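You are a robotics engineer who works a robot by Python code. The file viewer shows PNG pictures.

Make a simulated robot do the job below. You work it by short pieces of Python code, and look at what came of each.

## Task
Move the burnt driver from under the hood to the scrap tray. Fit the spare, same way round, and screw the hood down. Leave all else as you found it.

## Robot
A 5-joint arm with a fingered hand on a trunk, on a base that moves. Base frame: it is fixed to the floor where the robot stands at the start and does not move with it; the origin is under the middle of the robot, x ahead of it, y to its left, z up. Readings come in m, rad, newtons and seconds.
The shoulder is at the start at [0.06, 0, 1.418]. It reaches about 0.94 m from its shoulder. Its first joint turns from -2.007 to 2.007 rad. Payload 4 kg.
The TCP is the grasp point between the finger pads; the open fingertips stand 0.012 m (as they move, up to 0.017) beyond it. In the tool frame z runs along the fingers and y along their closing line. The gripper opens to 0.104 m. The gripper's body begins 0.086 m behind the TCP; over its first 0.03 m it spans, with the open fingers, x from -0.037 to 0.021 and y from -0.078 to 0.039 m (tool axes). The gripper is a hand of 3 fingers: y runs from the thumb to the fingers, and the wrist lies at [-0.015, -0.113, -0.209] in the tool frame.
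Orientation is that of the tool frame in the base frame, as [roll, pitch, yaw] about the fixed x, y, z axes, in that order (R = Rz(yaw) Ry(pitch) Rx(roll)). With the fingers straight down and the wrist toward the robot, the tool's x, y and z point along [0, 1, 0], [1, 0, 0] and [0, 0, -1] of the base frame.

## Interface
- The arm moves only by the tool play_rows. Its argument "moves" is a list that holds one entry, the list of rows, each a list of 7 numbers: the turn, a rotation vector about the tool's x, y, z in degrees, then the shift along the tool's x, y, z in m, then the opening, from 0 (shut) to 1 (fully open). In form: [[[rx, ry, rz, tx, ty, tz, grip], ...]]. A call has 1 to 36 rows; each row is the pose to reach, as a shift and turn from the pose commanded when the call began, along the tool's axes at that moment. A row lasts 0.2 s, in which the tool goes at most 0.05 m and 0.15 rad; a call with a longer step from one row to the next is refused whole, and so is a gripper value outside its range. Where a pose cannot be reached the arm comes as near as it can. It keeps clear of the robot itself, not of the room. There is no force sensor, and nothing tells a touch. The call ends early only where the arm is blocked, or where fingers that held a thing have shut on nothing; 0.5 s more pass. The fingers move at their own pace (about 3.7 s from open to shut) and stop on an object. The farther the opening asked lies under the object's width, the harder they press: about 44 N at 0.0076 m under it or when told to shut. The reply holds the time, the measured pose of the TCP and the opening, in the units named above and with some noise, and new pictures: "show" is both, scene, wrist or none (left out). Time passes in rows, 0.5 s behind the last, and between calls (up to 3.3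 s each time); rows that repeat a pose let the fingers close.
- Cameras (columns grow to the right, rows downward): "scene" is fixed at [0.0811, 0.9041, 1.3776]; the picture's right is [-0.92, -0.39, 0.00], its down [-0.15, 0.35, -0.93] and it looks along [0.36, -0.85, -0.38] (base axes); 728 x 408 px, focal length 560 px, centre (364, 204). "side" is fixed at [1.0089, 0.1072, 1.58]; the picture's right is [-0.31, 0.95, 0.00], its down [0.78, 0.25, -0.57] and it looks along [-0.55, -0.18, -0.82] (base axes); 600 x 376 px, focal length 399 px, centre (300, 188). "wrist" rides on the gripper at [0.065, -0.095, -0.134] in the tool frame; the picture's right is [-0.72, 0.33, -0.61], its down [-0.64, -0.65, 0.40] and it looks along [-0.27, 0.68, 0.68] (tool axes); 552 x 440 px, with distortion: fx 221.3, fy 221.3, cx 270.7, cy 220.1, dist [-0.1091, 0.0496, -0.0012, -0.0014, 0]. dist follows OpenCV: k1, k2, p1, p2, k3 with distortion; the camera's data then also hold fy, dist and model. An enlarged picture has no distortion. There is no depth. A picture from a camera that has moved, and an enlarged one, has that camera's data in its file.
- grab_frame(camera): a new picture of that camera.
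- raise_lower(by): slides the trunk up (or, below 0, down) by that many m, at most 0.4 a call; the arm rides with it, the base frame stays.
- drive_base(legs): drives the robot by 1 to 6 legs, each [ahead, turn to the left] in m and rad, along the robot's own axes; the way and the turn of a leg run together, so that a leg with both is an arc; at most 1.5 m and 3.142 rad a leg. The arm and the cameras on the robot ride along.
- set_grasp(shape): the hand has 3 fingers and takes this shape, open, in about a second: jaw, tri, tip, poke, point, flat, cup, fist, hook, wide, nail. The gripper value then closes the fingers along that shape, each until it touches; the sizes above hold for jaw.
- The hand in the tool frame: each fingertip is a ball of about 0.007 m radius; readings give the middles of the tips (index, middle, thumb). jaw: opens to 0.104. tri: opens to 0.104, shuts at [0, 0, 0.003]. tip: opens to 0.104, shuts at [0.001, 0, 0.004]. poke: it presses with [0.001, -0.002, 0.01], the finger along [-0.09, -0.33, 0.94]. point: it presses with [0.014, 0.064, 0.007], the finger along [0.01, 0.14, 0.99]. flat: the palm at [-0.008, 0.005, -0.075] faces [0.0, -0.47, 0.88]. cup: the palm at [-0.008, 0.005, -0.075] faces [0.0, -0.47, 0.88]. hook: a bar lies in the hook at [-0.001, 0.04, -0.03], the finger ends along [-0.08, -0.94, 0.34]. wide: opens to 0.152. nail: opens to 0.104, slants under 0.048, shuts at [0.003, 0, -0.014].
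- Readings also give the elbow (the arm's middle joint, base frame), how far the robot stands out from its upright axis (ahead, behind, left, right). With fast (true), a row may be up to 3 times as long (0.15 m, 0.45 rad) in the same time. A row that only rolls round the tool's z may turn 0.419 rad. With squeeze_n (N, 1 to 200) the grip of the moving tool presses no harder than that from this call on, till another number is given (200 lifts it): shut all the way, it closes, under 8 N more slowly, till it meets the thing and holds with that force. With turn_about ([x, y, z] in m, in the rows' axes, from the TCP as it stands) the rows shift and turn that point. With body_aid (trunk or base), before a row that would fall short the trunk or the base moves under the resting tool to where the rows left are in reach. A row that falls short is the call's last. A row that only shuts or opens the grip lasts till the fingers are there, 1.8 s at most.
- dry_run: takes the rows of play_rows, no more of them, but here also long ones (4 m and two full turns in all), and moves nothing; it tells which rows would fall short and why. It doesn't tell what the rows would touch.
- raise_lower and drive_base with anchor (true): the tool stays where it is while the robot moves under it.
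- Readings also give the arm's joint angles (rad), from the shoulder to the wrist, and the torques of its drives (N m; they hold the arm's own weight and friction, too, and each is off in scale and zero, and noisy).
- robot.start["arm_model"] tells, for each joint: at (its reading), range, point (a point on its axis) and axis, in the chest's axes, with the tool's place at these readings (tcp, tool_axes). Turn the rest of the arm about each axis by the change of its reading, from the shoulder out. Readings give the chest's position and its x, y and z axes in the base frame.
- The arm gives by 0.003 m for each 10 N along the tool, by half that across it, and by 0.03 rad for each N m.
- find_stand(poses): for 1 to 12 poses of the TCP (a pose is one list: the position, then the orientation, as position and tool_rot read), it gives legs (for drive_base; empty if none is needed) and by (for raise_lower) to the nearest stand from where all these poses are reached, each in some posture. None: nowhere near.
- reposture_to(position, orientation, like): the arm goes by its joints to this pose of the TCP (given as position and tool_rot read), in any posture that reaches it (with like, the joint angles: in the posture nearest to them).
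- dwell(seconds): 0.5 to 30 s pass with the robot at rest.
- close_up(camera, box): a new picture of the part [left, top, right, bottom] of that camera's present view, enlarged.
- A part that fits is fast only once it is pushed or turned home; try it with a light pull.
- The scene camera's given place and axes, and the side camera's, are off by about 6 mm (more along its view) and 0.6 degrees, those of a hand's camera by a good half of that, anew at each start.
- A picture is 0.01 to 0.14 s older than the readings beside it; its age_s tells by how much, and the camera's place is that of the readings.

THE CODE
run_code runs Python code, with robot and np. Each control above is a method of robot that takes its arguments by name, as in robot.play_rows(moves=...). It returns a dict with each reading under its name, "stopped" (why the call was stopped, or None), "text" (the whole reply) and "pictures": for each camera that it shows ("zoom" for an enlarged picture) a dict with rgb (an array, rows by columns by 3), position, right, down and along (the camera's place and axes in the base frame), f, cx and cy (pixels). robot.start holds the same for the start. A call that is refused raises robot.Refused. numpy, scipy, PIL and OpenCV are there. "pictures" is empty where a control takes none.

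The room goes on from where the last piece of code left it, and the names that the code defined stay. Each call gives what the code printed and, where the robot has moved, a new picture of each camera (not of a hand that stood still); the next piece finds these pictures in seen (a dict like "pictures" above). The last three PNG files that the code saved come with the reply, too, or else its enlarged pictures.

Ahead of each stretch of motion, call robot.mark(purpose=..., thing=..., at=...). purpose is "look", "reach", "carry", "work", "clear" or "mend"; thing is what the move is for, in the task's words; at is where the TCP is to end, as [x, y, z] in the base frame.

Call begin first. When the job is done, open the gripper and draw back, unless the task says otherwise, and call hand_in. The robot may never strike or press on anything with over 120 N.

Request:
begin()

```text
The code runs in /workdir/runs/start0.
time: 0.0
position: [0.1884, -0.2545, 0.956]
tool_rot: [2.648, -0.05, 0.386]
opening: 0.1034
shape: jaw
fingertips: [[0.0058, 0.0576, 0.0026], [-0.0109, 0.0589, 0.0037], [-0.0001, -0.0588, 0.0017]]
joint angles: [1.162, 1.682, 0.0, 2.33, 0.0, -2.011, 0.054]
joint torques: [-0.13, -8.3, 0.93, 4.87, -0.17, -0.84, 0.21]
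elbow: [0.1923, -0.3092, 1.3401]
trunk travel left (down, up): [-0.931, 0.059]
robot x, y, heading: [0.0034, 0.001, 0.004]
stands out: [0.286, 0.286, 0.326, 0.389]
chest position: [0.0004, -0.0005, 1.4177]
chest axes: [[1.0, 0.0, 0.0], [0.0, 1.0, 0.0], [0.0, 0.0, 1.0]]
at 0 s; pictures: scene, wrist, side
```

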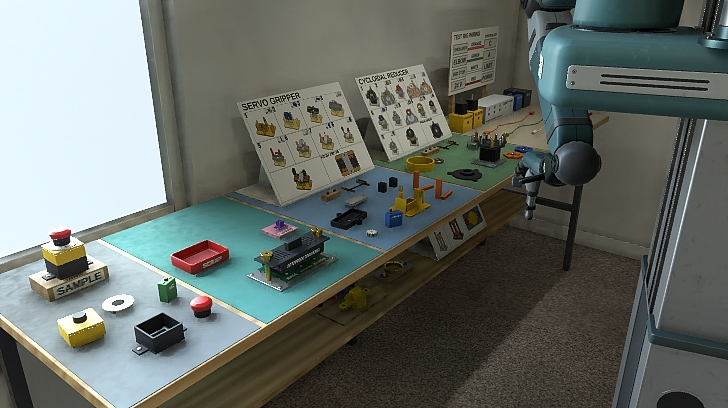

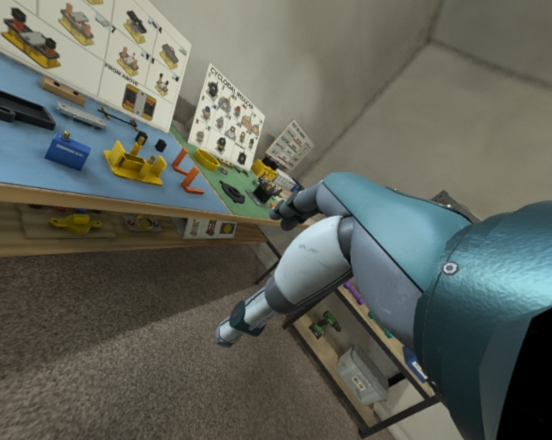

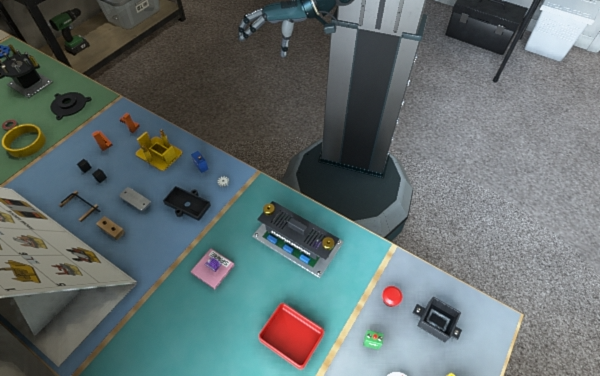

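```python
from PIL import Image
import json
print({k:v for k,v in robot.start.items() if k not in('pictures','text')})
def save(p,name):
    Image.fromarray(p['rgb']).save(name)
r=robot.close_up(camera='side',box=[240,185,360,285]); z1=r['pictures']['zoom']; save(z1,'a.png'); print({k:v for k,v in z1.items() if k!='rgb'}, z1['rgb'].shape)
r=robot.close_up(camera='scene',box=[235,210,355,300]); z2=r['pictures']['zoom']; save(z2,'b.png')
r=robot.close_up(camera='side',box=[175,235,255,300]); z3=r['pictures']['zoom']; save(z3,'c.png')
```

```text
{'stopped': None, 'time': 0.0, 'position': [0.1884, -0.2545, 0.956], 'tool_rot': [2.648, -0.05, 0.386], 'opening': 0.1034, 'shape': 'jaw', 'fingertips': [[0.0058, 0.0576, 0.0026], [-0.0109, 0.0589, 0.0037], [-0.0001, -0.0588, 0.0017]], 'joint angles': [1.162, 1.682, 0.0, 2.33, 0.0, -2.011, 0.054], 'joint torques': [-0.13, -8.3, 0.93, 4.87, -0.17, -0.84, 0.21], 'elbow': [0.1923, -0.3092, 1.3401], 'trunk travel left (down, up)': [-0.931, 0.059], 'robot x, y, heading': [0.0034, 0.001, 0.004], 'stands out': [0.286, 0.286, 0.326, 0.389], 'chest position': [0.0004, -0.0005, 1.4177], 'chest axes': [[1.0, 0.0, 0.0], [0.0, 1.0, 0.0], [0.0, 0.0, 1.0]], 'arm_model': {'at': [1.16274, 1.6832, 0.0, 2.33001, 0.0, -2.0101, 0.05411], 'range': [[-1.95477, 1.95477], [-0.31416, 2.70526], [0.0, 0.0], [0.03491, 2.56563], [0.0, 0.0], [-2.00713, 2.00713], [-3.00197, 3.00197]], 'point': [[0.06, 0.0, -0.0999], [0.06, 0.0, 0.0001], [0.1002, -0.0928, -0.0114], [0.1922, -0.3056, -0.0751], [0.1672, -0.248, -0.1768], [0.094, -0.0786, -0.332], [0.1192, -0.1369, -0.3613]], 'axis': [[0.0, 0.0, -1.0], [0.9179, 0.3969, 0.0], [0.0, 0.0, 0.0], [0.9179, 0.3969, 0.0], [0.0, 0.0, 0.0], [0.9179, 0.3969, 0.0], [0.3603, -0.8334, -0.419]], 'slides': [False, False, False, False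, False, False, False], 'tcp': [0.1887, -0.2548, -0.4619], 'tool_axes': [[0.9255, 0.3755, 0.049], [0.3099, -0.8254, 0.4719], [0.2177, -0.4216, -0.8803]]}}
{'position': array([1.0089, 0.1072, 1.58  ]), 'right': array([-0.3112,  0.9504,  0.    ]), 'down': array([ 0.7785,  0.2549, -0.5736]), 'along': array([-0.5451, -0.1785, -0.8191]), 'f': 1499.1, 'cx': 300.0, 'cy': 11.3, 'age_s': 0.055} (376, 600, 3)
at 0 s; pictures: a.png, b.png, c.png
```

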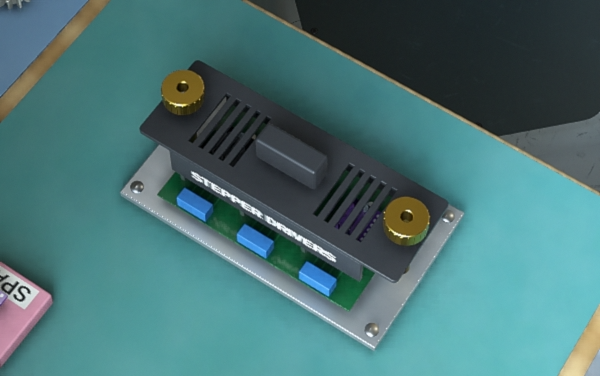

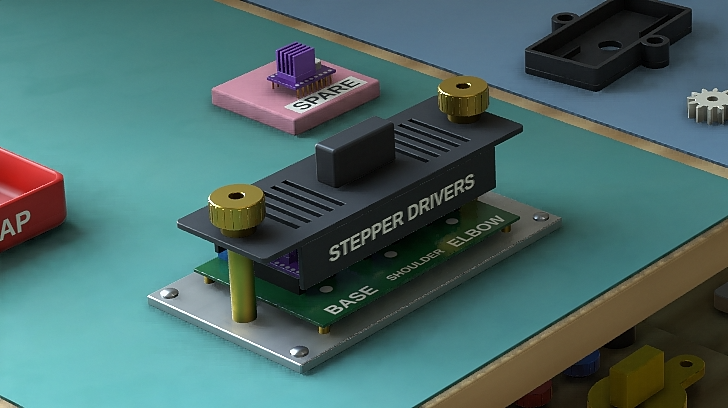

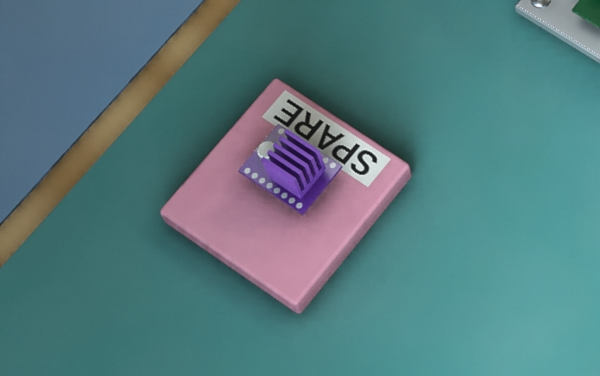

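```python
def zoom(cam,box,name=None):
    r=robot.close_up(camera=cam,box=box); z=r['pictures']['zoom']
    if name: save(z,name)
    return z
za=zoom('scene',[245,242,285,282],'a.png')
zb=zoom('scene',[297,217,337,257],'b.png')
zc=zoom('side',[305,220,355,270],'c.png')
for z in (z1,z2,z3,za,zb,zc): print({k:v for k,v in z.items() if k!='rgb'})
print(robot.start['pictures'].keys())
print({k:v for k,v in robot.start['pictures']['wrist'].items() if k!='rgb'})
```

```text
{'position': array([1.0089, 0.1072, 1.58  ]), 'right': array([-0.3112,  0.9504,  0.    ]), 'down': array([ 0.7785,  0.2549, -0.5736]), 'along': array([-0.5451, -0.1785, -0.8191]), 'f': 1499.1, 'cx': 300.0, 'cy': 11.3, 'age_s': 0.055}
{'position': array([0.0811, 0.9041, 1.3776]), 'right': array([-0.9226, -0.3858,  0.    ]), 'down': array([-0.1454,  0.3476, -0.9263]), 'along': array([ 0.3573, -0.8546, -0.3768]), 'f': 2540.9, 'cx': 676.8, 'cy': -27.2, 'age_s': 0.072}
{'position': array([1.0089, 0.1072, 1.58  ]), 'right': array([-0.3112,  0.9504,  0.    ]), 'down': array([ 0.7785,  0.2549, -0.5736]), 'along': array([-0.5451, -0.1785, -0.8191]), 'f': 2306.3, 'cx': 791.7, 'cy': -271.9, 'age_s': 0.055}
{'position': array([0.0811, 0.9041, 1.3776]), 'right': array([-0.9226, -0.3858,  0.    ]), 'down': array([-0.1454,  0.3476, -0.9263]), 'along': array([ 0.3573, -0.8546, -0.3768]), 'f': 5717.0, 'cx': 1373.8, 'cy': -387.6, 'age_s': 0.072}
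{'position': array([0.0811, 0.9041, 1.3776]), 'right': array([-0.9226, -0.3858,  0.    ]), 'down': array([-0.1454,  0.3476, -0.9263]), 'along': array([ 0.3573, -0.8546, -0.3768]), 'f': 5717.0, 'cx': 843.4, 'cy': -132.6, 'age_s': 0.072}
{'position': array([1.0089, 0.1072, 1.58  ]), 'right': array([-0.3112,  0.9504,  0.    ]), 'down': array([ 0.7785,  0.2549, -0.5736]), 'along': array([-0.5451, -0.1785, -0.8191]), 'f': 2998.2, 'cx': 74.4, 'cy': -240.6, 'age_s': 0.055}
dict_keys(['scene', 'wrist', 'side'])
{'position': array([ 0.1904, -0.0957,  1.0328]), 'right': array([-0.6981, -0.279 ,  0.6593]), 'down': array([-0.7073,  0.1264, -0.6955]), 'along': array([ 0.1107, -0.9519, -0.2856]), 'f': 221.3, 'cx': 270.7, 'cy': 220.1, 'fy': 221.3, 'dist': array([-0.1091,  0.0496, -0.0012, -0.0014,  0.    ]), 'model': 'radial', 'age_s': 0.053}
at 0 s; pictures: a.png, b.png, c.png
```

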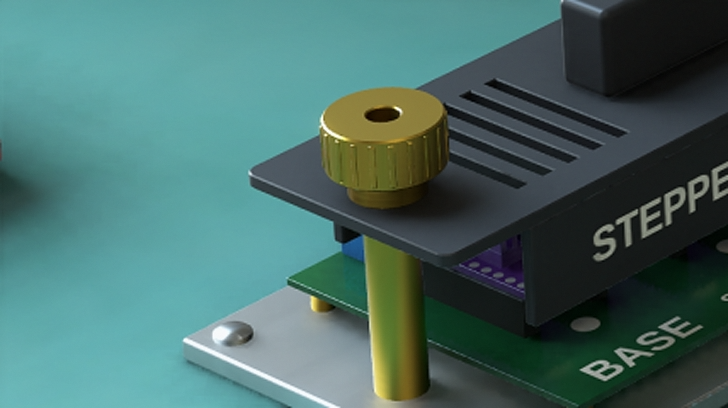

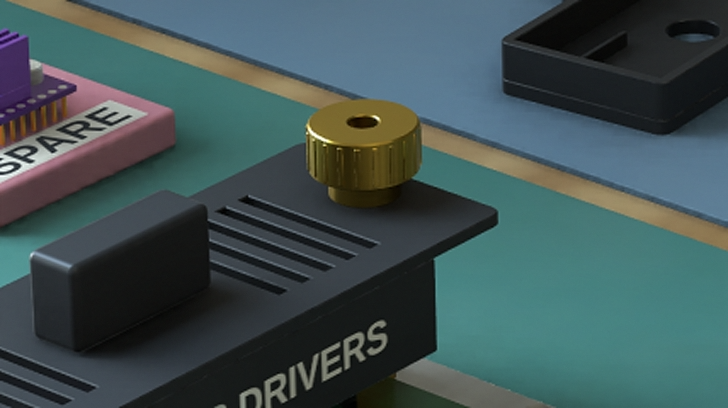

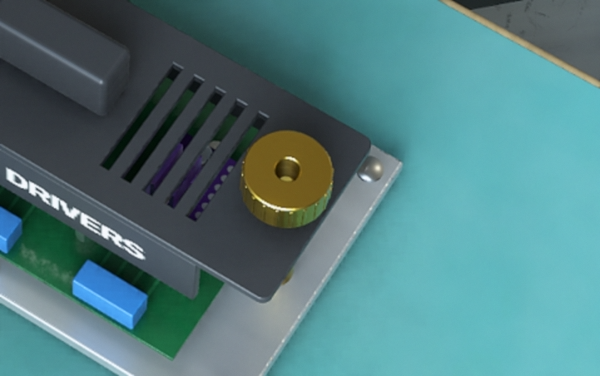

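```python
import cv2
from scipy.spatial.transform import Rotation as Rot
from scipy.optimize import least_squares
np.set_printoptions(precision=4,suppress=True,linewidth=160)
def ray(p,u,v):
    if 'dist' in p and p['dist'] is not None and np.any(p['dist']):
        K=np.array([[p['f'],0,p['cx']],[0,p.get('fy',p['f']),p['cy']],[0,0,1]])
        x,y=cv2.undistortPoints(np.array([[[u,v]]],float),K,np.array(p['dist']))[0,0]
    else:
        x=(u-p['cx'])/p['f']; y=(v-p['cy'])/p['f']
    d=p['right']*x+p['down']*y+p['along']
    return np.array(p['position']),d/np.linalg.norm(d)
def tri(*obs):
    A=np.zeros((3,3));b=np.zeros(3);rs=[]
    for p,u,v in obs:
        o,d=ray(p,u,v);M=np.eye(3)-np.outer(d,d);A+=M;b+=M@o;rs.append((o,M))
    X=np.linalg.solve(A,b)
    return X,[M@(X-o) for o,M in rs][0]
def onz(p,u,v,z):
    o,d=ray(p,u,v);return o+d*(z-o[2])/d[2]
def proj(p,X):
    X=np.atleast_2d(X)-p['position']
    x=X@p['right']/(X@p['along']);y=X@p['down']/(X@p['along'])
    if 'dist' in p and p['dist'] is not None and np.any(p['dist']):
        k1,k2,p1,p2,k3=p['dist'];r2=x*x+y*y;s=1+k1*r2+k2*r2*r2
        x,y=x*s+2*p1*x*y+p2*(r2+2*x*x),y*s+p1*(r2+2*y*y)+2*p2*x*y
    return np.squeeze(np.stack([x*p['f']+p['cx'],y*p['f']+p['cy']],1))
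pts={
'nutL':((zc,288,168),(za,383,114)),
'nutR':((z1,182.5,87),(zb,363,122)),
'hood near-L':((zc,373,139),(za,455,258)),
'hood far-L':((zc,266,300),(za,246,172)),
'hood near-R':((z1,198,59),(zb,501,210)),
'screw near-L':((zc,371,169),(z2,299,351)),
'screw far-L':((z1,372,329),(z2,169,293)),
'pad near-L':((z3,411,165),(z2,294,121)),
'pad far-L':((z3,299,308),(z2,211,90)),
'pad near-R':((z3,276,78),(z2,380,83)),
}
for k,o in pts.items(): print(k,*tri(*o))
```

```text
nutL [0.6451 0.0498 0.8645] [ 0.003   0.0031 -0.0018]
nutR [ 0.6065 -0.0924  0.8645] [ 0.0025  0.0024 -0.0021]
hood near-L [0.6197 0.0677 0.8465] [ 0.0027  0.0028 -0.0016]
hood far-L [0.6755 0.0536 0.8473] [ 0.0031  0.0033 -0.0017]
hood near-R [ 0.5758 -0.0957  0.8476] [ 0.0023  0.0022 -0.002 ]
screw near-L [0.6068 0.0675 0.8039] [ 0.003   0.0031 -0.0017]
screw far-L [0.6873 0.0459 0.8045] [ 0.0034  0.0036 -0.0017]
pad near-L [ 0.7247 -0.1279  0.8085] [ 0.003   0.003  -0.0021]
pad far-L [ 0.7856 -0.1437  0.8084] [ 0.0028  0.0028 -0.0017]
pad near-R [ 0.708  -0.1894  0.8074] [ 0.0029  0.0029 -0.0023]
at 0 s; pictures: none, as the robot has not moved
```

```python
from PIL import ImageDraw
def ortho(p,z,x0,x1,y0,y1,res,name=None,grid=0.05):
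    # up = +x, left = +y
    H=int((x1-x0)/res);W=int((y1-y0)/res)
    xs=x1-(np.arange(H)+.5)*res; ys=y1-(np.arange(W)+.5)*res
    X,Y=np.meshgrid(xs,ys,indexing='ij')
    uv=proj(p,np.stack([X.ravel(),Y.ravel(),np.full(X.size,z)],1)).reshape(H,W,2).astype(np.float32)
    im=cv2.remap(p['rgb'],uv[...,0]-.5,uv[...,1]-.5,cv2.INTER_CUBIC)
    I=Image.fromarray(im);d=ImageDraw.Draw(I,'RGBA')
    if grid:
        for x in np.arange(np.ceil(x0/grid)*grid,x1,grid):
            v=(x1-x)/res;d.line([(0,v),(W,v)],fill=(255,255,255,60));d.text((2,v),'%.3f'%x,fill=(255,255,0,255))
        for y in np.arange(np.ceil(y0/grid)*grid,y1,grid):
            u=(y1-y)/res;d.line([(u,0),(u,H)],fill=(255,255,255,60));d.text((u,2),'%.3f'%y,fill=(255,255,0,255))
    if name:I.save(name)
    return I
zs=zoom('side',[100,130,492,376])
ortho(zs,0.797,0.4,0.95,-0.4,0.4,0.0008,'a.png')
zsp=zoom('scene',[262,212,302,246],'b.png')
zn=zoom('side',[319,233,339,253],'c.png')
ztr=zoom('scene',[165,230,235,280]); ztr2=zoom('side',[250,295,335,375])
side0=robot.start['pictures']['side']; scene0=robot.start['pictures']['scene']
```

```text
at 0 s; pictures: a.png, b.png, c.png
```

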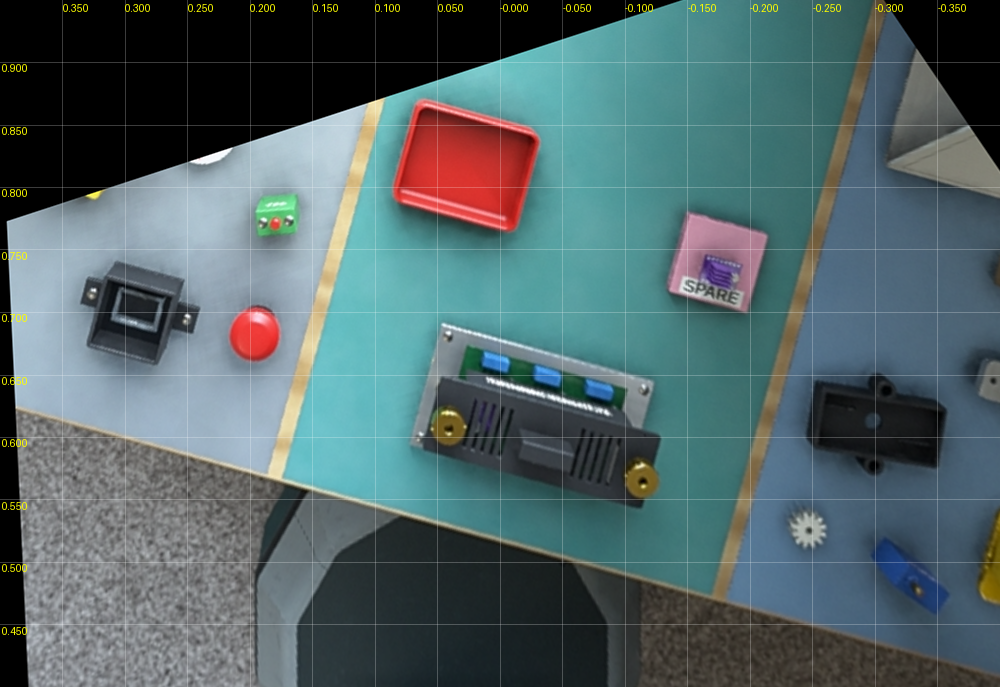

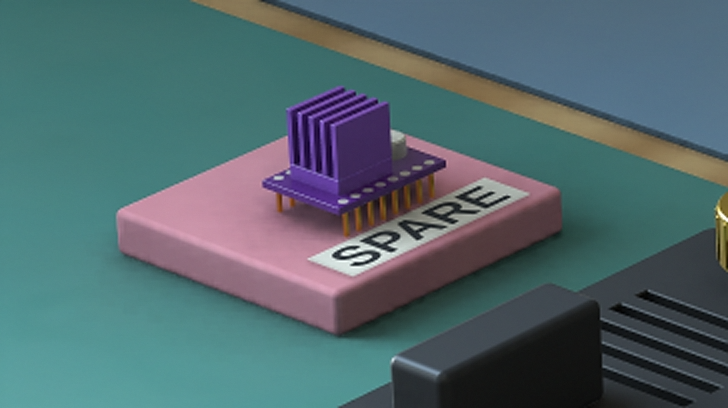

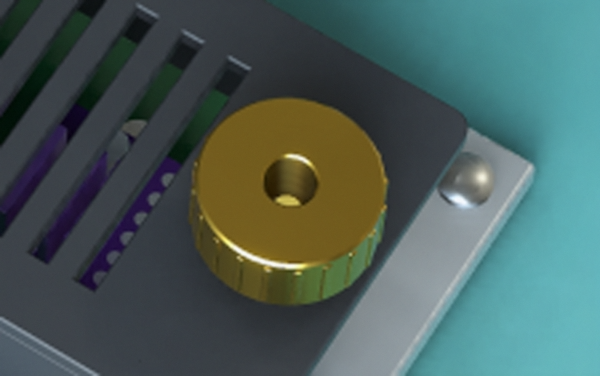

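```python
AM=robot.start['arm_model']
Q0=np.array(AM['at']);AX=np.array(AM['axis']);PT=np.array(AM['point']);RNG=np.array(AM['range'])
T0=np.array(AM['tcp']);R0=Rot.from_matrix(np.array(AM['tool_axes']).T).as_matrix()
def fk(q,chest):
    p=T0.copy();R=R0.copy()
    for i in range(6,-1,-1):
        if np.linalg.norm(AX[i])<.5: continue
        M=Rot.from_rotvec(AX[i]/np.linalg.norm(AX[i])*(q[i]-Q0[i])).as_matrix()
        p=PT[i]+M@(p-PT[i]);R=M@R
    return p+np.array(chest),R
a_t=R0.T@AX[6]; w_t=R0.T@(PT[5]-T0); w7=R0.T@(PT[6]-T0)
print('roll axis in tool',a_t,'wrist',w_t,w7)
lat=AX[1]
print('lateral offsets',[(PT[i]-PT[0])@lat for i in range(7)],(T0-PT[0])@lat, AX[6]@lat)
print(np.linalg.norm(PT[3]-PT[1]),np.linalg.norm(PT[5]-PT[3]))
robot.mark(purpose='reach',thing='right thumb nut of the hood',at=[0.6065,-0.0924,0.859])
r=robot.set_grasp(shape='tip');print(r['text'])
zoom('side',[230,0,330,62],'a.png');zoom('scene',[490,140,610,225],'b.png')
```

```text
roll axis in tool [-0.      0.6018  0.7986] wrist [-0.0151 -0.1135 -0.2092] [-0.0151 -0.0714 -0.1534]
lateral offsets [np.float64(0.0), np.float64(0.0), np.float64(6.726000000000612e-05), np.float64(5.374000000003203e-05), np.float64(-3.231999999999898e-05), np.float64(1.2260000000003698e-05), np.float64(4.0700000000140845e-06)] 0.017003610000000016 -5.7089999999978476e-05
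0.34135500582238426 0.3566088192964386
time: 0.9
position: [0.1884, -0.2546, 0.9561]
tool_rot: [2.648, -0.05, 0.386]
opening: 0.103
shape: tip
fingertips: [[0.0012, 0.0583, 0.0029], [-0.0087, -0.0028, -0.0426], [-0.0001, -0.0588, 0.0017]]
joint angles: [1.162, 1.682, 0.0, 2.33, 0.0, -2.011, 0.054]
joint torques: [0.32, -8.3, 1.24, 5.24, -0.15, -0.74, 0.21]
elbow: [0.1923, -0.3092, 1.3401]
trunk travel left (down, up): [-0.931, 0.059]
robot x, y, heading: [0.0034, 0.001, 0.004]
stands out: [0.286, 0.286, 0.326, 0.389]
chest position: [0.0004, -0.0004, 1.4177]
chest axes: [[1.0, 0.0, 0.0], [0.0, 1.0, 0.0], [0.0, 0.0, 1.0]]
at 1 s; pictures: scene, wrist, side, a.png, b.png
```

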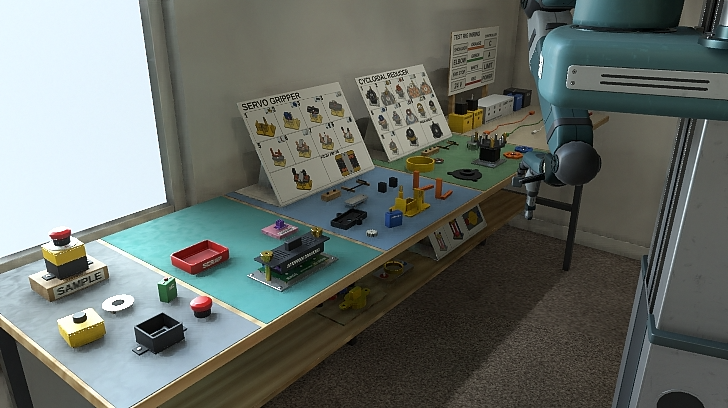

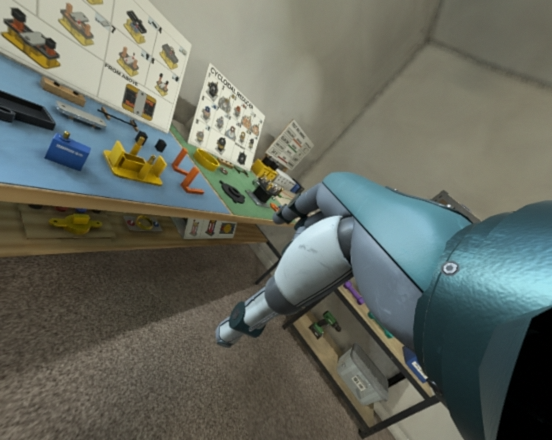

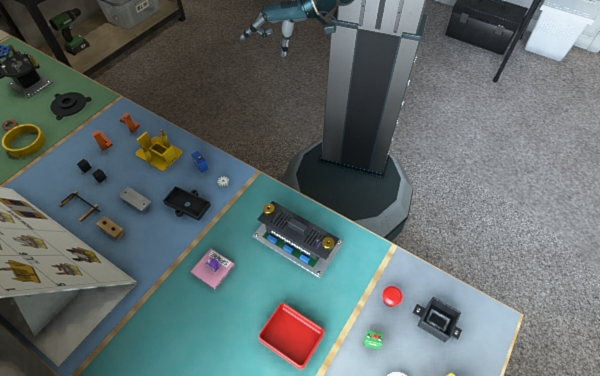

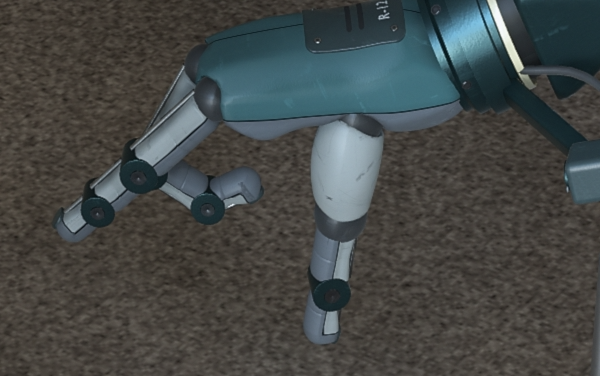

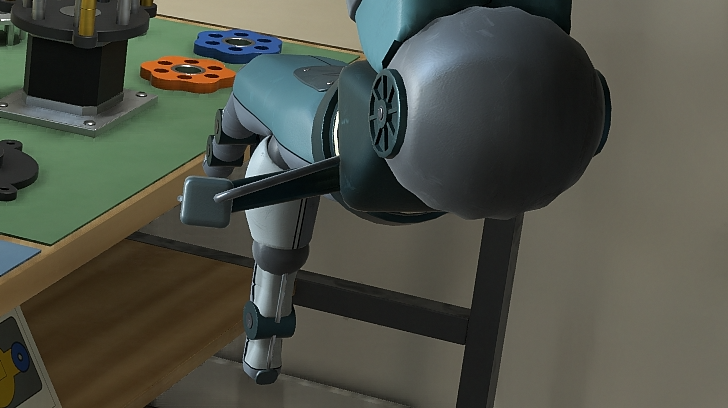

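```python
from scipy.optimize import brentq
D=np.pi/180
w_t=w_t.copy()
ST={'r':r}
def rd_pose(r): return np.array(r['position']),Rot.from_euler('xyz',r['tool_rot']).as_matrix()
def sync(r=None):
    r=r or ST['r']; ST['r']=r; ST['p'],ST['R']=rd_pose(r)
sync(r)
def shoulder():
    r=ST['r'];return np.array(r['chest position'])+0.06*np.array(r['chest axes'][0])
C=np.array([0.0006,-0.0005,0.0035])
def Rof(psi,beta,gam=0.):
    y=np.array([np.cos(psi),np.sin(psi),0]);x=np.array([-np.sin(psi),np.cos(psi),0]);z=np.array([0,0,-1.])
    return np.stack([x,y,z],1)@Rot.from_rotvec([gam,0,0]).as_matrix()@Rot.from_rotvec([0,beta,0]).as_matrix()
def cons(P,R,S=None):
    S=shoulder() if S is None else S
    W=P+R@(w_t-C)-S;a=R@a_t
    return (W[0]*a[1]-W[1]*a[0])/np.hypot(W[0],W[1])
def beta_of(P,psi,gam=0.,S=None): return brentq(lambda b:cons(np.array(P),Rof(psi,b,gam),S),-85*D,85*D)
def psi_of(P,beta,gam=0.,S=None):
    S=shoulder() if S is None else S
    al=np.arctan2(P[1]-S[1],P[0]-S[0])
    return brentq(lambda s:cons(np.array(P),Rof(s,beta,gam),S),al-70*D,al+70*D)
def poseb(P,beta,gam=0.):
    P=np.array(P,float);R=Rof(psi_of(P,beta,gam),beta,gam);return P-R@C,R
def mkrows(poses,grips):
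    p0,R0_=ST['p'],ST['R'];rows=[]
    if np.isscalar(grips): grips=[grips]*len(poses)
    for (p,R),g in zip(poses,grips):
        rows.append([*map(float,Rot.from_matrix(R0_.T@R).as_rotvec()/D),*map(float,R0_.T@(p-p0)),float(np.clip(g/0.104,0,1))])
    return rows
def steps(poses):
    ps=[(ST['p'],ST['R'])]+list(poses)
    return max(np.linalg.norm(a[0]-b[0]) for a,b in zip(ps,ps[1:])),max(Rot.from_matrix(a[1].T@b[1]).magnitude() for a,b in zip(ps,ps[1:]))
LOG=[]
def pinch(r):
    p,R=rd_pose(r);f=np.array(r['fingertips']);return p+R@((f[0]+f[2])/2)
def report(r):
    p,R=rd_pose(r)
    print('t',r['time'],'stop',r['stopped'],'pinch',pinch(r),'open',r['opening'],'perr mm',np.round((p-ST['p'])*1e3,1),'rerr deg',np.round(Rot.from_matrix(R@ST['R'].T).as_rotvec()/D,2),'tq',r['joint torques'])
def play(poses,grips,show=None,quiet=False,**kw):
    rows=mkrows(poses,grips)
    if show: kw['show']=show
    r=robot.play_rows(moves=[rows],**kw)
    ST['p'],ST['R']=poses[-1];ST['r']=r;ST['g']=grips if np.isscalar(grips) else grips[-1]
    LOG.append(r)
    if not quiet: report(r)
    if r['stopped'] or 'short' in r['text']: print(r['text'])
    return r
def ease(n):
    u=np.arange(1,n+1)/n
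    return 0.5*u+0.5*(3*u*u-2*u**3)
def ik(p,R,q0,chest):
    idx=[0,1,3,5,6]
    def f(v):
        q=np.zeros(7);q[idx]=v;pp,RR=fk(q,chest);return np.r_[pp-p,0.2*Rot.from_matrix(RR@R.T).as_rotvec()]
    s=least_squares(f,np.array(q0)[idx]);q=np.zeros(7);q[idx]=s.x;return q,np.abs(s.fun).max()
NR=np.array([0.6065,-0.0924,0.8645]);NL=np.array([0.6451,0.0498,0.8645])
ch=np.array(r['chest position'])
for name,P,b,dz in [('hi',NR+[0,0,.19],0,0),('nut',NR,0,-.14),('nut',NR,50*D,-.14),('nut',NR,-50*D,-.14),('spare',[.745,-.165,.825],0,-.14),('spare',[.745,-.165,.825],50*D,-.14),('tray',[.815,.027,.825],0,-.14),('front',[.57,-.15,.81],0,-.14)]:
    p,R=poseb(P,b);q,e=ik(p,R,[0,1.5,0,1.2,0,-.3,0],ch+[0,0,dz]);print(name,b/D,psi_of(np.array(P),b)/D,q,e)
pT,RT=poseb(NR+[0,0,.19],0)
qT,_=ik(pT,RT,[0,1.5,0,1.2,0,-.3,0],ch);qS=np.array(r['joint angles'])
path=[fk(qS+(qT-qS)*u,ch) for u in ease(20)];path[-1]=(pT,RT)
print(steps(path));print(np.array([p for p,_ in path]))
print(robot.dry_run(moves=[mkrows(path,0.04)])['text'])
```

```text
hi 0.0 -11.186426444609182 [ 0.1953  0.9252  0.      1.8964  0.     -0.3258  0.0001] 8.536634514423336e-06
nut 0.0 -11.186426444609182 [ 0.1953  1.0609  0.      1.8241  0.     -0.3893  0.0001] 8.536021332018618e-06
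nut 50.0 -59.260781676809934 [ 0.2408  1.2614  0.      1.943   0.     -1.0946  1.1032] 1.0038810735515144e-05
nut -50.0 38.66813557432657 [ 0.1188  1.1934  0.      1.953   0.     -1.0366 -1.1031] 5.934568221862099e-06
spare 0.0 -14.79561699817547 [0.2583 1.4191 0.     1.0513 0.     0.0255 0.    ] 8.55328820118456e-06
spare 50.0 -62.313429868560945 [ 0.294   1.4872  0.      1.2972  0.     -0.6746  1.1032] 1.0144986315151744e-05
tray 0.0 0.8894601081552473 [-0.0154  1.6244  0.      0.5955  0.      0.2759  0.    ] 8.877857888592542e-06
front 0.0 -18.05357878124124 [ 0.3152  1.1932  0.      1.8022  0.     -0.4996  0.0001] 8.243125390685105e-06
(np.float64(0.033344389789426096), 0.06970094696629577)
[[ 0.2001 -0.2599  0.9524]
 [ 0.2137 -0.2645  0.9482]
 [ 0.2303 -0.2692  0.9439]
 [ 0.2498 -0.2736  0.94  ]
 [ 0.272  -0.277   0.937 ]
 [ 0.2967 -0.2789  0.9352]
 [ 0.3236 -0.2789  0.9348]
 [ 0.3521 -0.2765  0.9363]
 [ 0.3817 -0.2712  0.9397]
 [ 0.4117 -0.263   0.9451]
 [ 0.4413 -0.2518  0.9525]
 [ 0.4699 -0.2378  0.9618]
 [ 0.4968 -0.2212  0.9726]
 [ 0.5213 -0.2027  0.9848]
 [ 0.543  -0.1829  0.9978]
 [ 0.5618 -0.1627  1.0112]
 [ 0.5774 -0.1427  1.0245]
 [ 0.59   -0.1239  1.0371]
 [ 0.5997 -0.1071  1.0484]
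 [ 0.6069 -0.0931  1.058 ]]
every row is in reach
fingertips at the last pose, as now bent (base frame): [[0.664, -0.104, 1.054], [0.603, -0.102, 1.099], [0.549, -0.082, 1.055]]
at 1 s; pictures: scene, wrist, side
```

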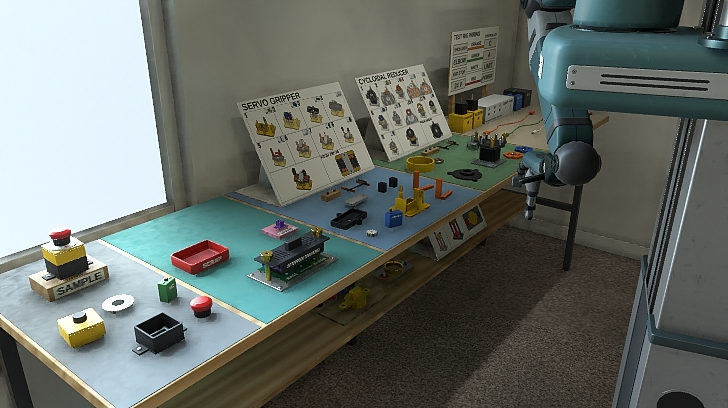

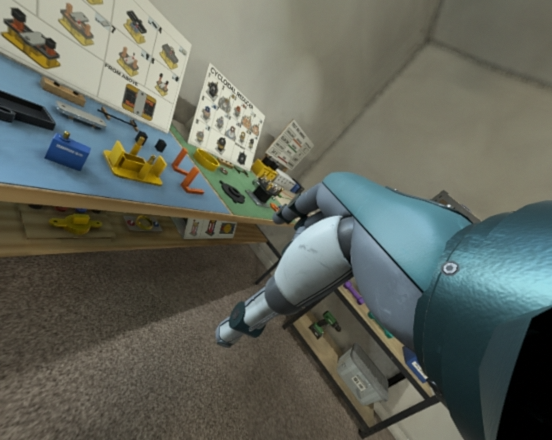

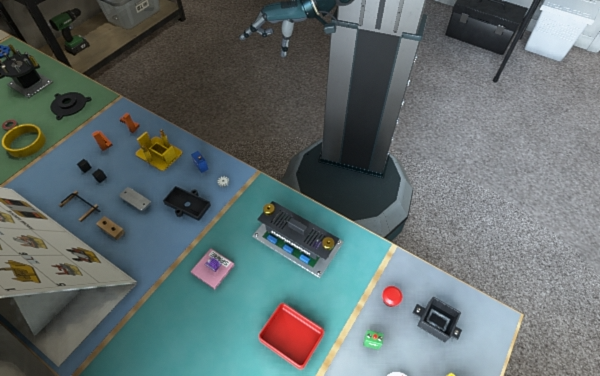

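```python
BOX={'sL':('scene',[245,242,285,282]),'sR':('scene',[297,217,337,257]),'dL':('side',[305,220,355,270]),'dR':('side',[245,185,295,235]),
     'sU':('scene',[240,222,345,294]),'dU':('side',[248,196,348,282]),'sP':('scene',[262,212,302,246]),'dP':('side',[188,244,238,294])}
REF={k:zoom(*v) for k,v in BOX.items()}
def decomp(R):
    y=R[:,1];psi=np.arctan2(y[1],y[0]);gam=np.arcsin(-y[2])
    M=Rof(psi,0,gam).T@R
    return psi,np.arctan2(M[0,2],M[0,0]),gam
def cur():
    psi,b,g=decomp(ST['R']);return ST['p']+ST['R']@C,b,g
def line(P1,b1,n,g1=0.,frm=None,e=ease):
    P0,b0,g0=frm if frm is not None else cur();P0=np.array(P0,float);P1=np.array(P1,float)
    return [poseb(P0+(P1-P0)*u,b0+(b1-b0)*u,g0+(g1-g0)*u) for u in e(n)]
print(np.array(decomp(ST['R']))/D, np.abs(Rof(*decomp(ST['R']))-ST['R']).max())
path=line(NR+[0,0,.175],45*D,19)
print(steps(path))
q=np.array(ST['r']['joint angles'])
for p,R in path:
    q,e=ik(p,R,q,ch);print(q,round(e,5))
print(robot.dry_run(moves=[mkrows(path,0.04)])['text'])
```

```text
[-69.4241   3.2523 -28.2423] 4.440892098500626e-16
(np.float64(0.029861636149782635), 0.06730725592745912)
[ 1.1198  1.6656  0.      2.3441  0.     -1.9943  0.0776] 1e-05
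[ 1.0651  1.6388  0.      2.3589  0.     -1.9658  0.1065] 1e-05
[ 1.0023  1.6051  0.      2.3738  0.     -1.9285  0.1417] 1e-05
[ 0.9339  1.5646  0.      2.3872  0.     -1.8817  0.1829] 1e-05
[ 0.8622  1.5179  0.      2.3975  0.     -1.8253  0.2298] 1e-05
[ 0.79    1.4666  0.      2.403   0.     -1.7598  0.2822] 1e-05
[ 0.7192  1.4125  0.      2.4023  0.     -1.6866  0.3395] 1e-05
[ 0.6516  1.3583  0.      2.3946  0.     -1.6081  0.401 ] 1e-05
[ 0.5885  1.3066  0.      2.3794  0.     -1.5269  0.4657] 1e-05
[ 0.5306  1.2596  0.      2.3568  0.     -1.4458  0.5326] 1e-05
[ 0.4782  1.2189  0.      2.3275  0.     -1.3674  0.6006] 1e-05
[ 0.4312  1.1856  0.      2.2927  0.     -1.2936  0.6682] 1e-05
[ 0.3897  1.1596  0.      2.2537  0.     -1.2259  0.7342] 1e-05
[ 0.3533  1.1407  0.      2.2122  0.     -1.165   0.7972] 1e-05
[ 0.3218  1.1279  0.      2.1696  0.     -1.1113  0.8561] 1e-05
[ 0.2949  1.1201  0.      2.1278  0.     -1.0649  0.9097] 1e-05
[ 0.2724  1.1163  0.      2.0885  0.     -1.0257  0.957 ] 1e-05
[ 0.2542  1.1152  0.      2.0532  0.     -0.9936  0.9971] 1e-05
[ 0.2402  1.1157  0.      2.0238  0.     -0.9686  1.0291] 1e-05
every row is in reach
fingertips at the last pose, as now bent (base frame): [[0.639, -0.142, 1.039], [0.573, -0.112, 1.064], [0.574, -0.045, 1.039]]
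at 1 s; pictures: scene, wrist, side, 024_zoom.png, 025_zoom.png, 026_zoom.png
```

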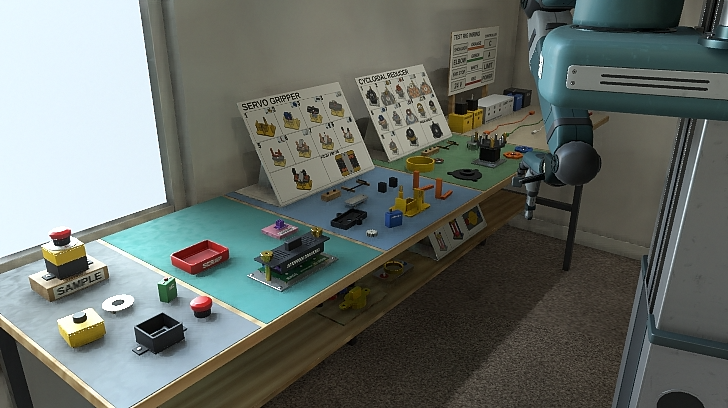

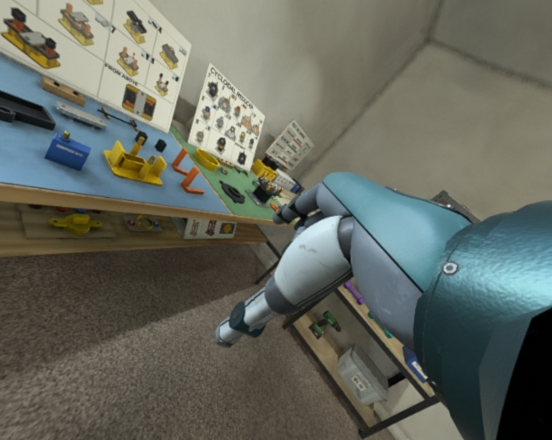

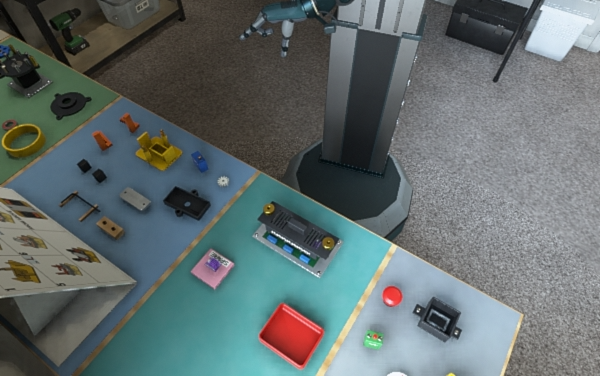

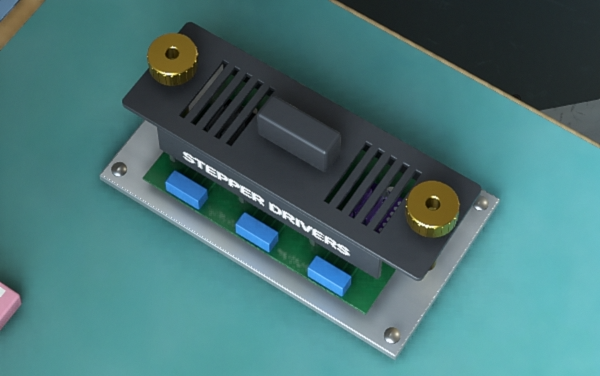

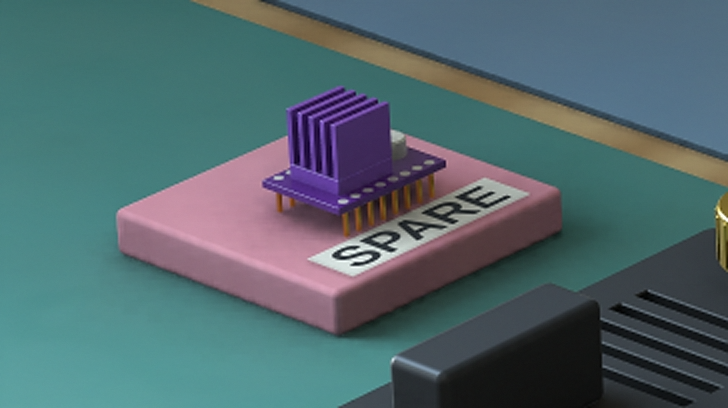

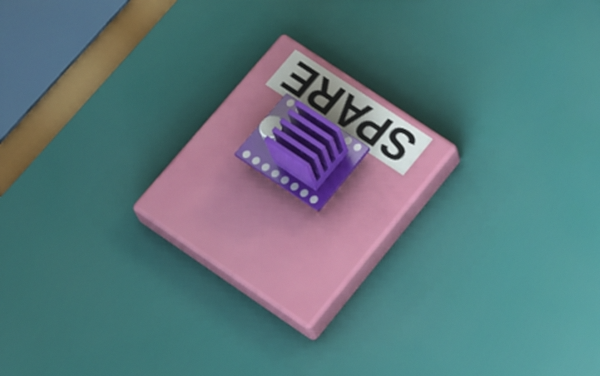

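```python
robot.mark(purpose='reach',thing='right thumb nut of the hood',at=[0.6065,-0.0924,0.861])
r=play(path,list(np.linspace(0.1,0.04,len(path))),show='wrist')
W1=r['pictures']['wrist']; u,v=proj(W1,(NR+NL)/2); W1z=zoom('wrist',[int(max(0,u-90)),int(max(0,v-72)),int(min(552,u+90)),int(min(440,v+72))]); RW1=r
r=robot.raise_lower(by=-0.14);print(r['text']);sync(r)
H1=dict(r=r,s=zoom('scene',[277,187,367,247],'a.png'),d=zoom('side',[222,155,312,230],'b.png'))
w=robot.grab_frame(camera='wrist')['pictures']['wrist'];u,v=proj(w,NR+[0,0,.015]);print(u,v)
H1['w']=zoom('wrist',[int(u-55),int(v-44),int(u+55),int(v+44)],'c.png')
```

```text
t 5.3 stop None pinch [ 0.6062 -0.0926  1.0377] open 0.0397 perr mm [ 0.1  0.  -1.4] rerr deg [ 0.12  0.24 -0.01] tq [0.23, -11.98, 1.27, -0.32, -0.16, -0.82, 0.04]
time: 7.6
position: [0.6045, -0.0939, 0.902]
tool_rot: [-3.136, -0.783, 0.573]
opening: 0.0397
shape: tip
fingertips: [[-0.0002, 0.0273, 0.0039], [-0.0086, -0.004, -0.0467], [0.0002, -0.0283, 0.0031]]
joint angles: [0.239, 1.117, 0.0, 2.019, 0.0, -0.963, 1.031]
joint torques: [0.39, -11.83, 1.19, -0.91, -0.19, -0.79, 0.14]
elbow: [0.3735, -0.0752, 1.3944]
trunk travel left (down, up): [-0.791, 0.199]
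robot x, y, heading: [0.0034, 0.001, 0.004]
stands out: [0.633, 0.286, 0.326, 0.326]
chest position: [-0.0013, -0.0005, 1.2784]
chest axes: [[1.0, 0.0, -0.0001], [0.0, 1.0, 0.0], [0.0001, 0.0, 1.0]]
264.695688342293 278.25281769991585
at 8 s; pictures: scene, wrist, side, a.png, b.png, c.png
```

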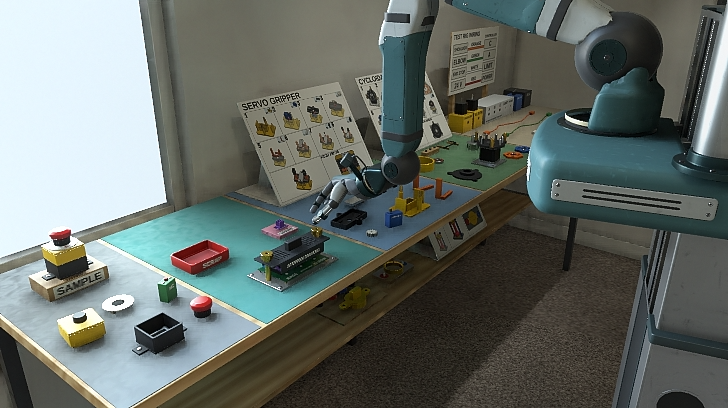

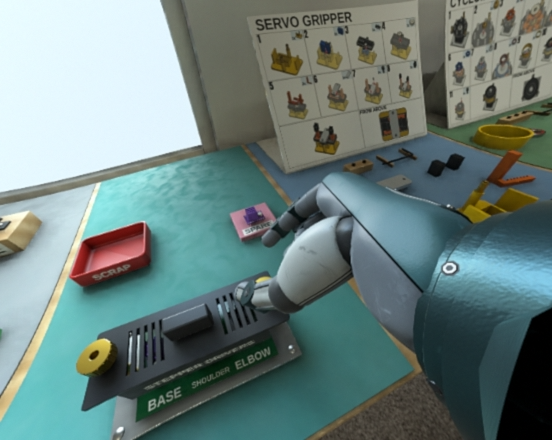

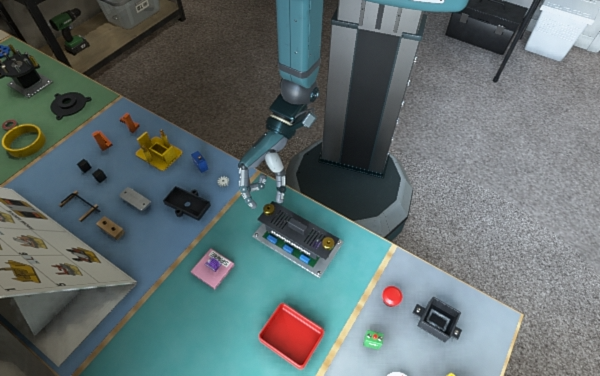

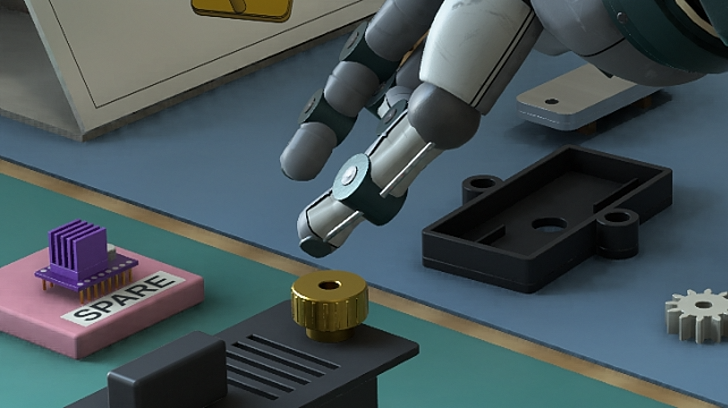

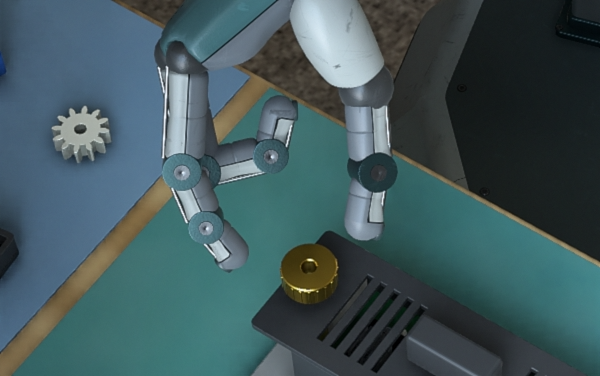

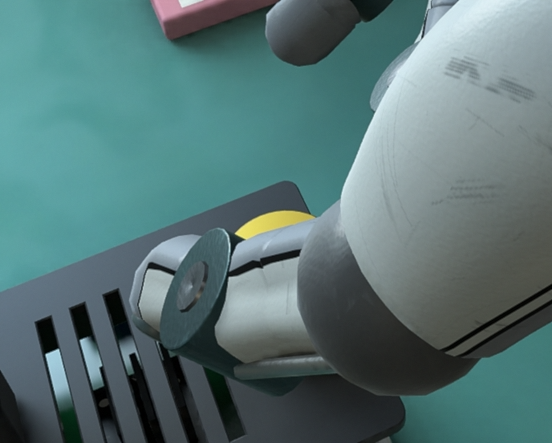

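```python
def tips(r):
    p,R=rd_pose(r);return p+np.array(r['fingertips'])@R.T
def overlay(p,name,balls=(),polys=(),rad=0.0078,scale=1,dots=()):
    I=Image.fromarray(p['rgb'])
    if scale!=1:I=I.resize((I.width*scale,I.height*scale),Image.BICUBIC)
    d=ImageDraw.Draw(I)
    for X in balls:
        u,v=proj(p,X)*scale;rr=rad*p['f']/((X-p['position'])@p['along'])*scale
        d.ellipse([u-rr,v-rr,u+rr,v+rr],outline=(255,0,0))
    for L in polys:
        d.line([tuple(x) for x in proj(p,np.array(L))*scale],fill=(255,60,0),width=1)
    for X in dots:
        u,v=proj(p,X)*scale;d.ellipse([u-1.5,v-1.5,u+1.5,v+1.5],fill=(255,0,0))
    if name:I.save(name)
    return I
T=tips(H1['r'])
H1['s2']=zoom('scene',[297,200,337,238]);H1['d2']=zoom('side',[240,175,296,220])
overlay(H1['s2'],'a.png',T,scale=2);overlay(H1['d2'],'b.png',T,scale=2);overlay(H1['w'],'c.png',T,scale=2)
for k in ('s2','d2','w'):print(k,proj(H1[k],T)*2)
```

```text
s2 [[ 718.6302  186.3172]
 [1153.653    -0.769 ]
 [ 778.7294  388.2055]]
d2 [[385.2825 483.8681]
 [547.3658  16.7479]
 [830.1296 378.8332]]
w [[ 642.5419   60.4232]
 [1060.8382  214.5718]
 [ 401.4689  601.9848]]
at 8 s; pictures: a.png, b.png, c.png
```

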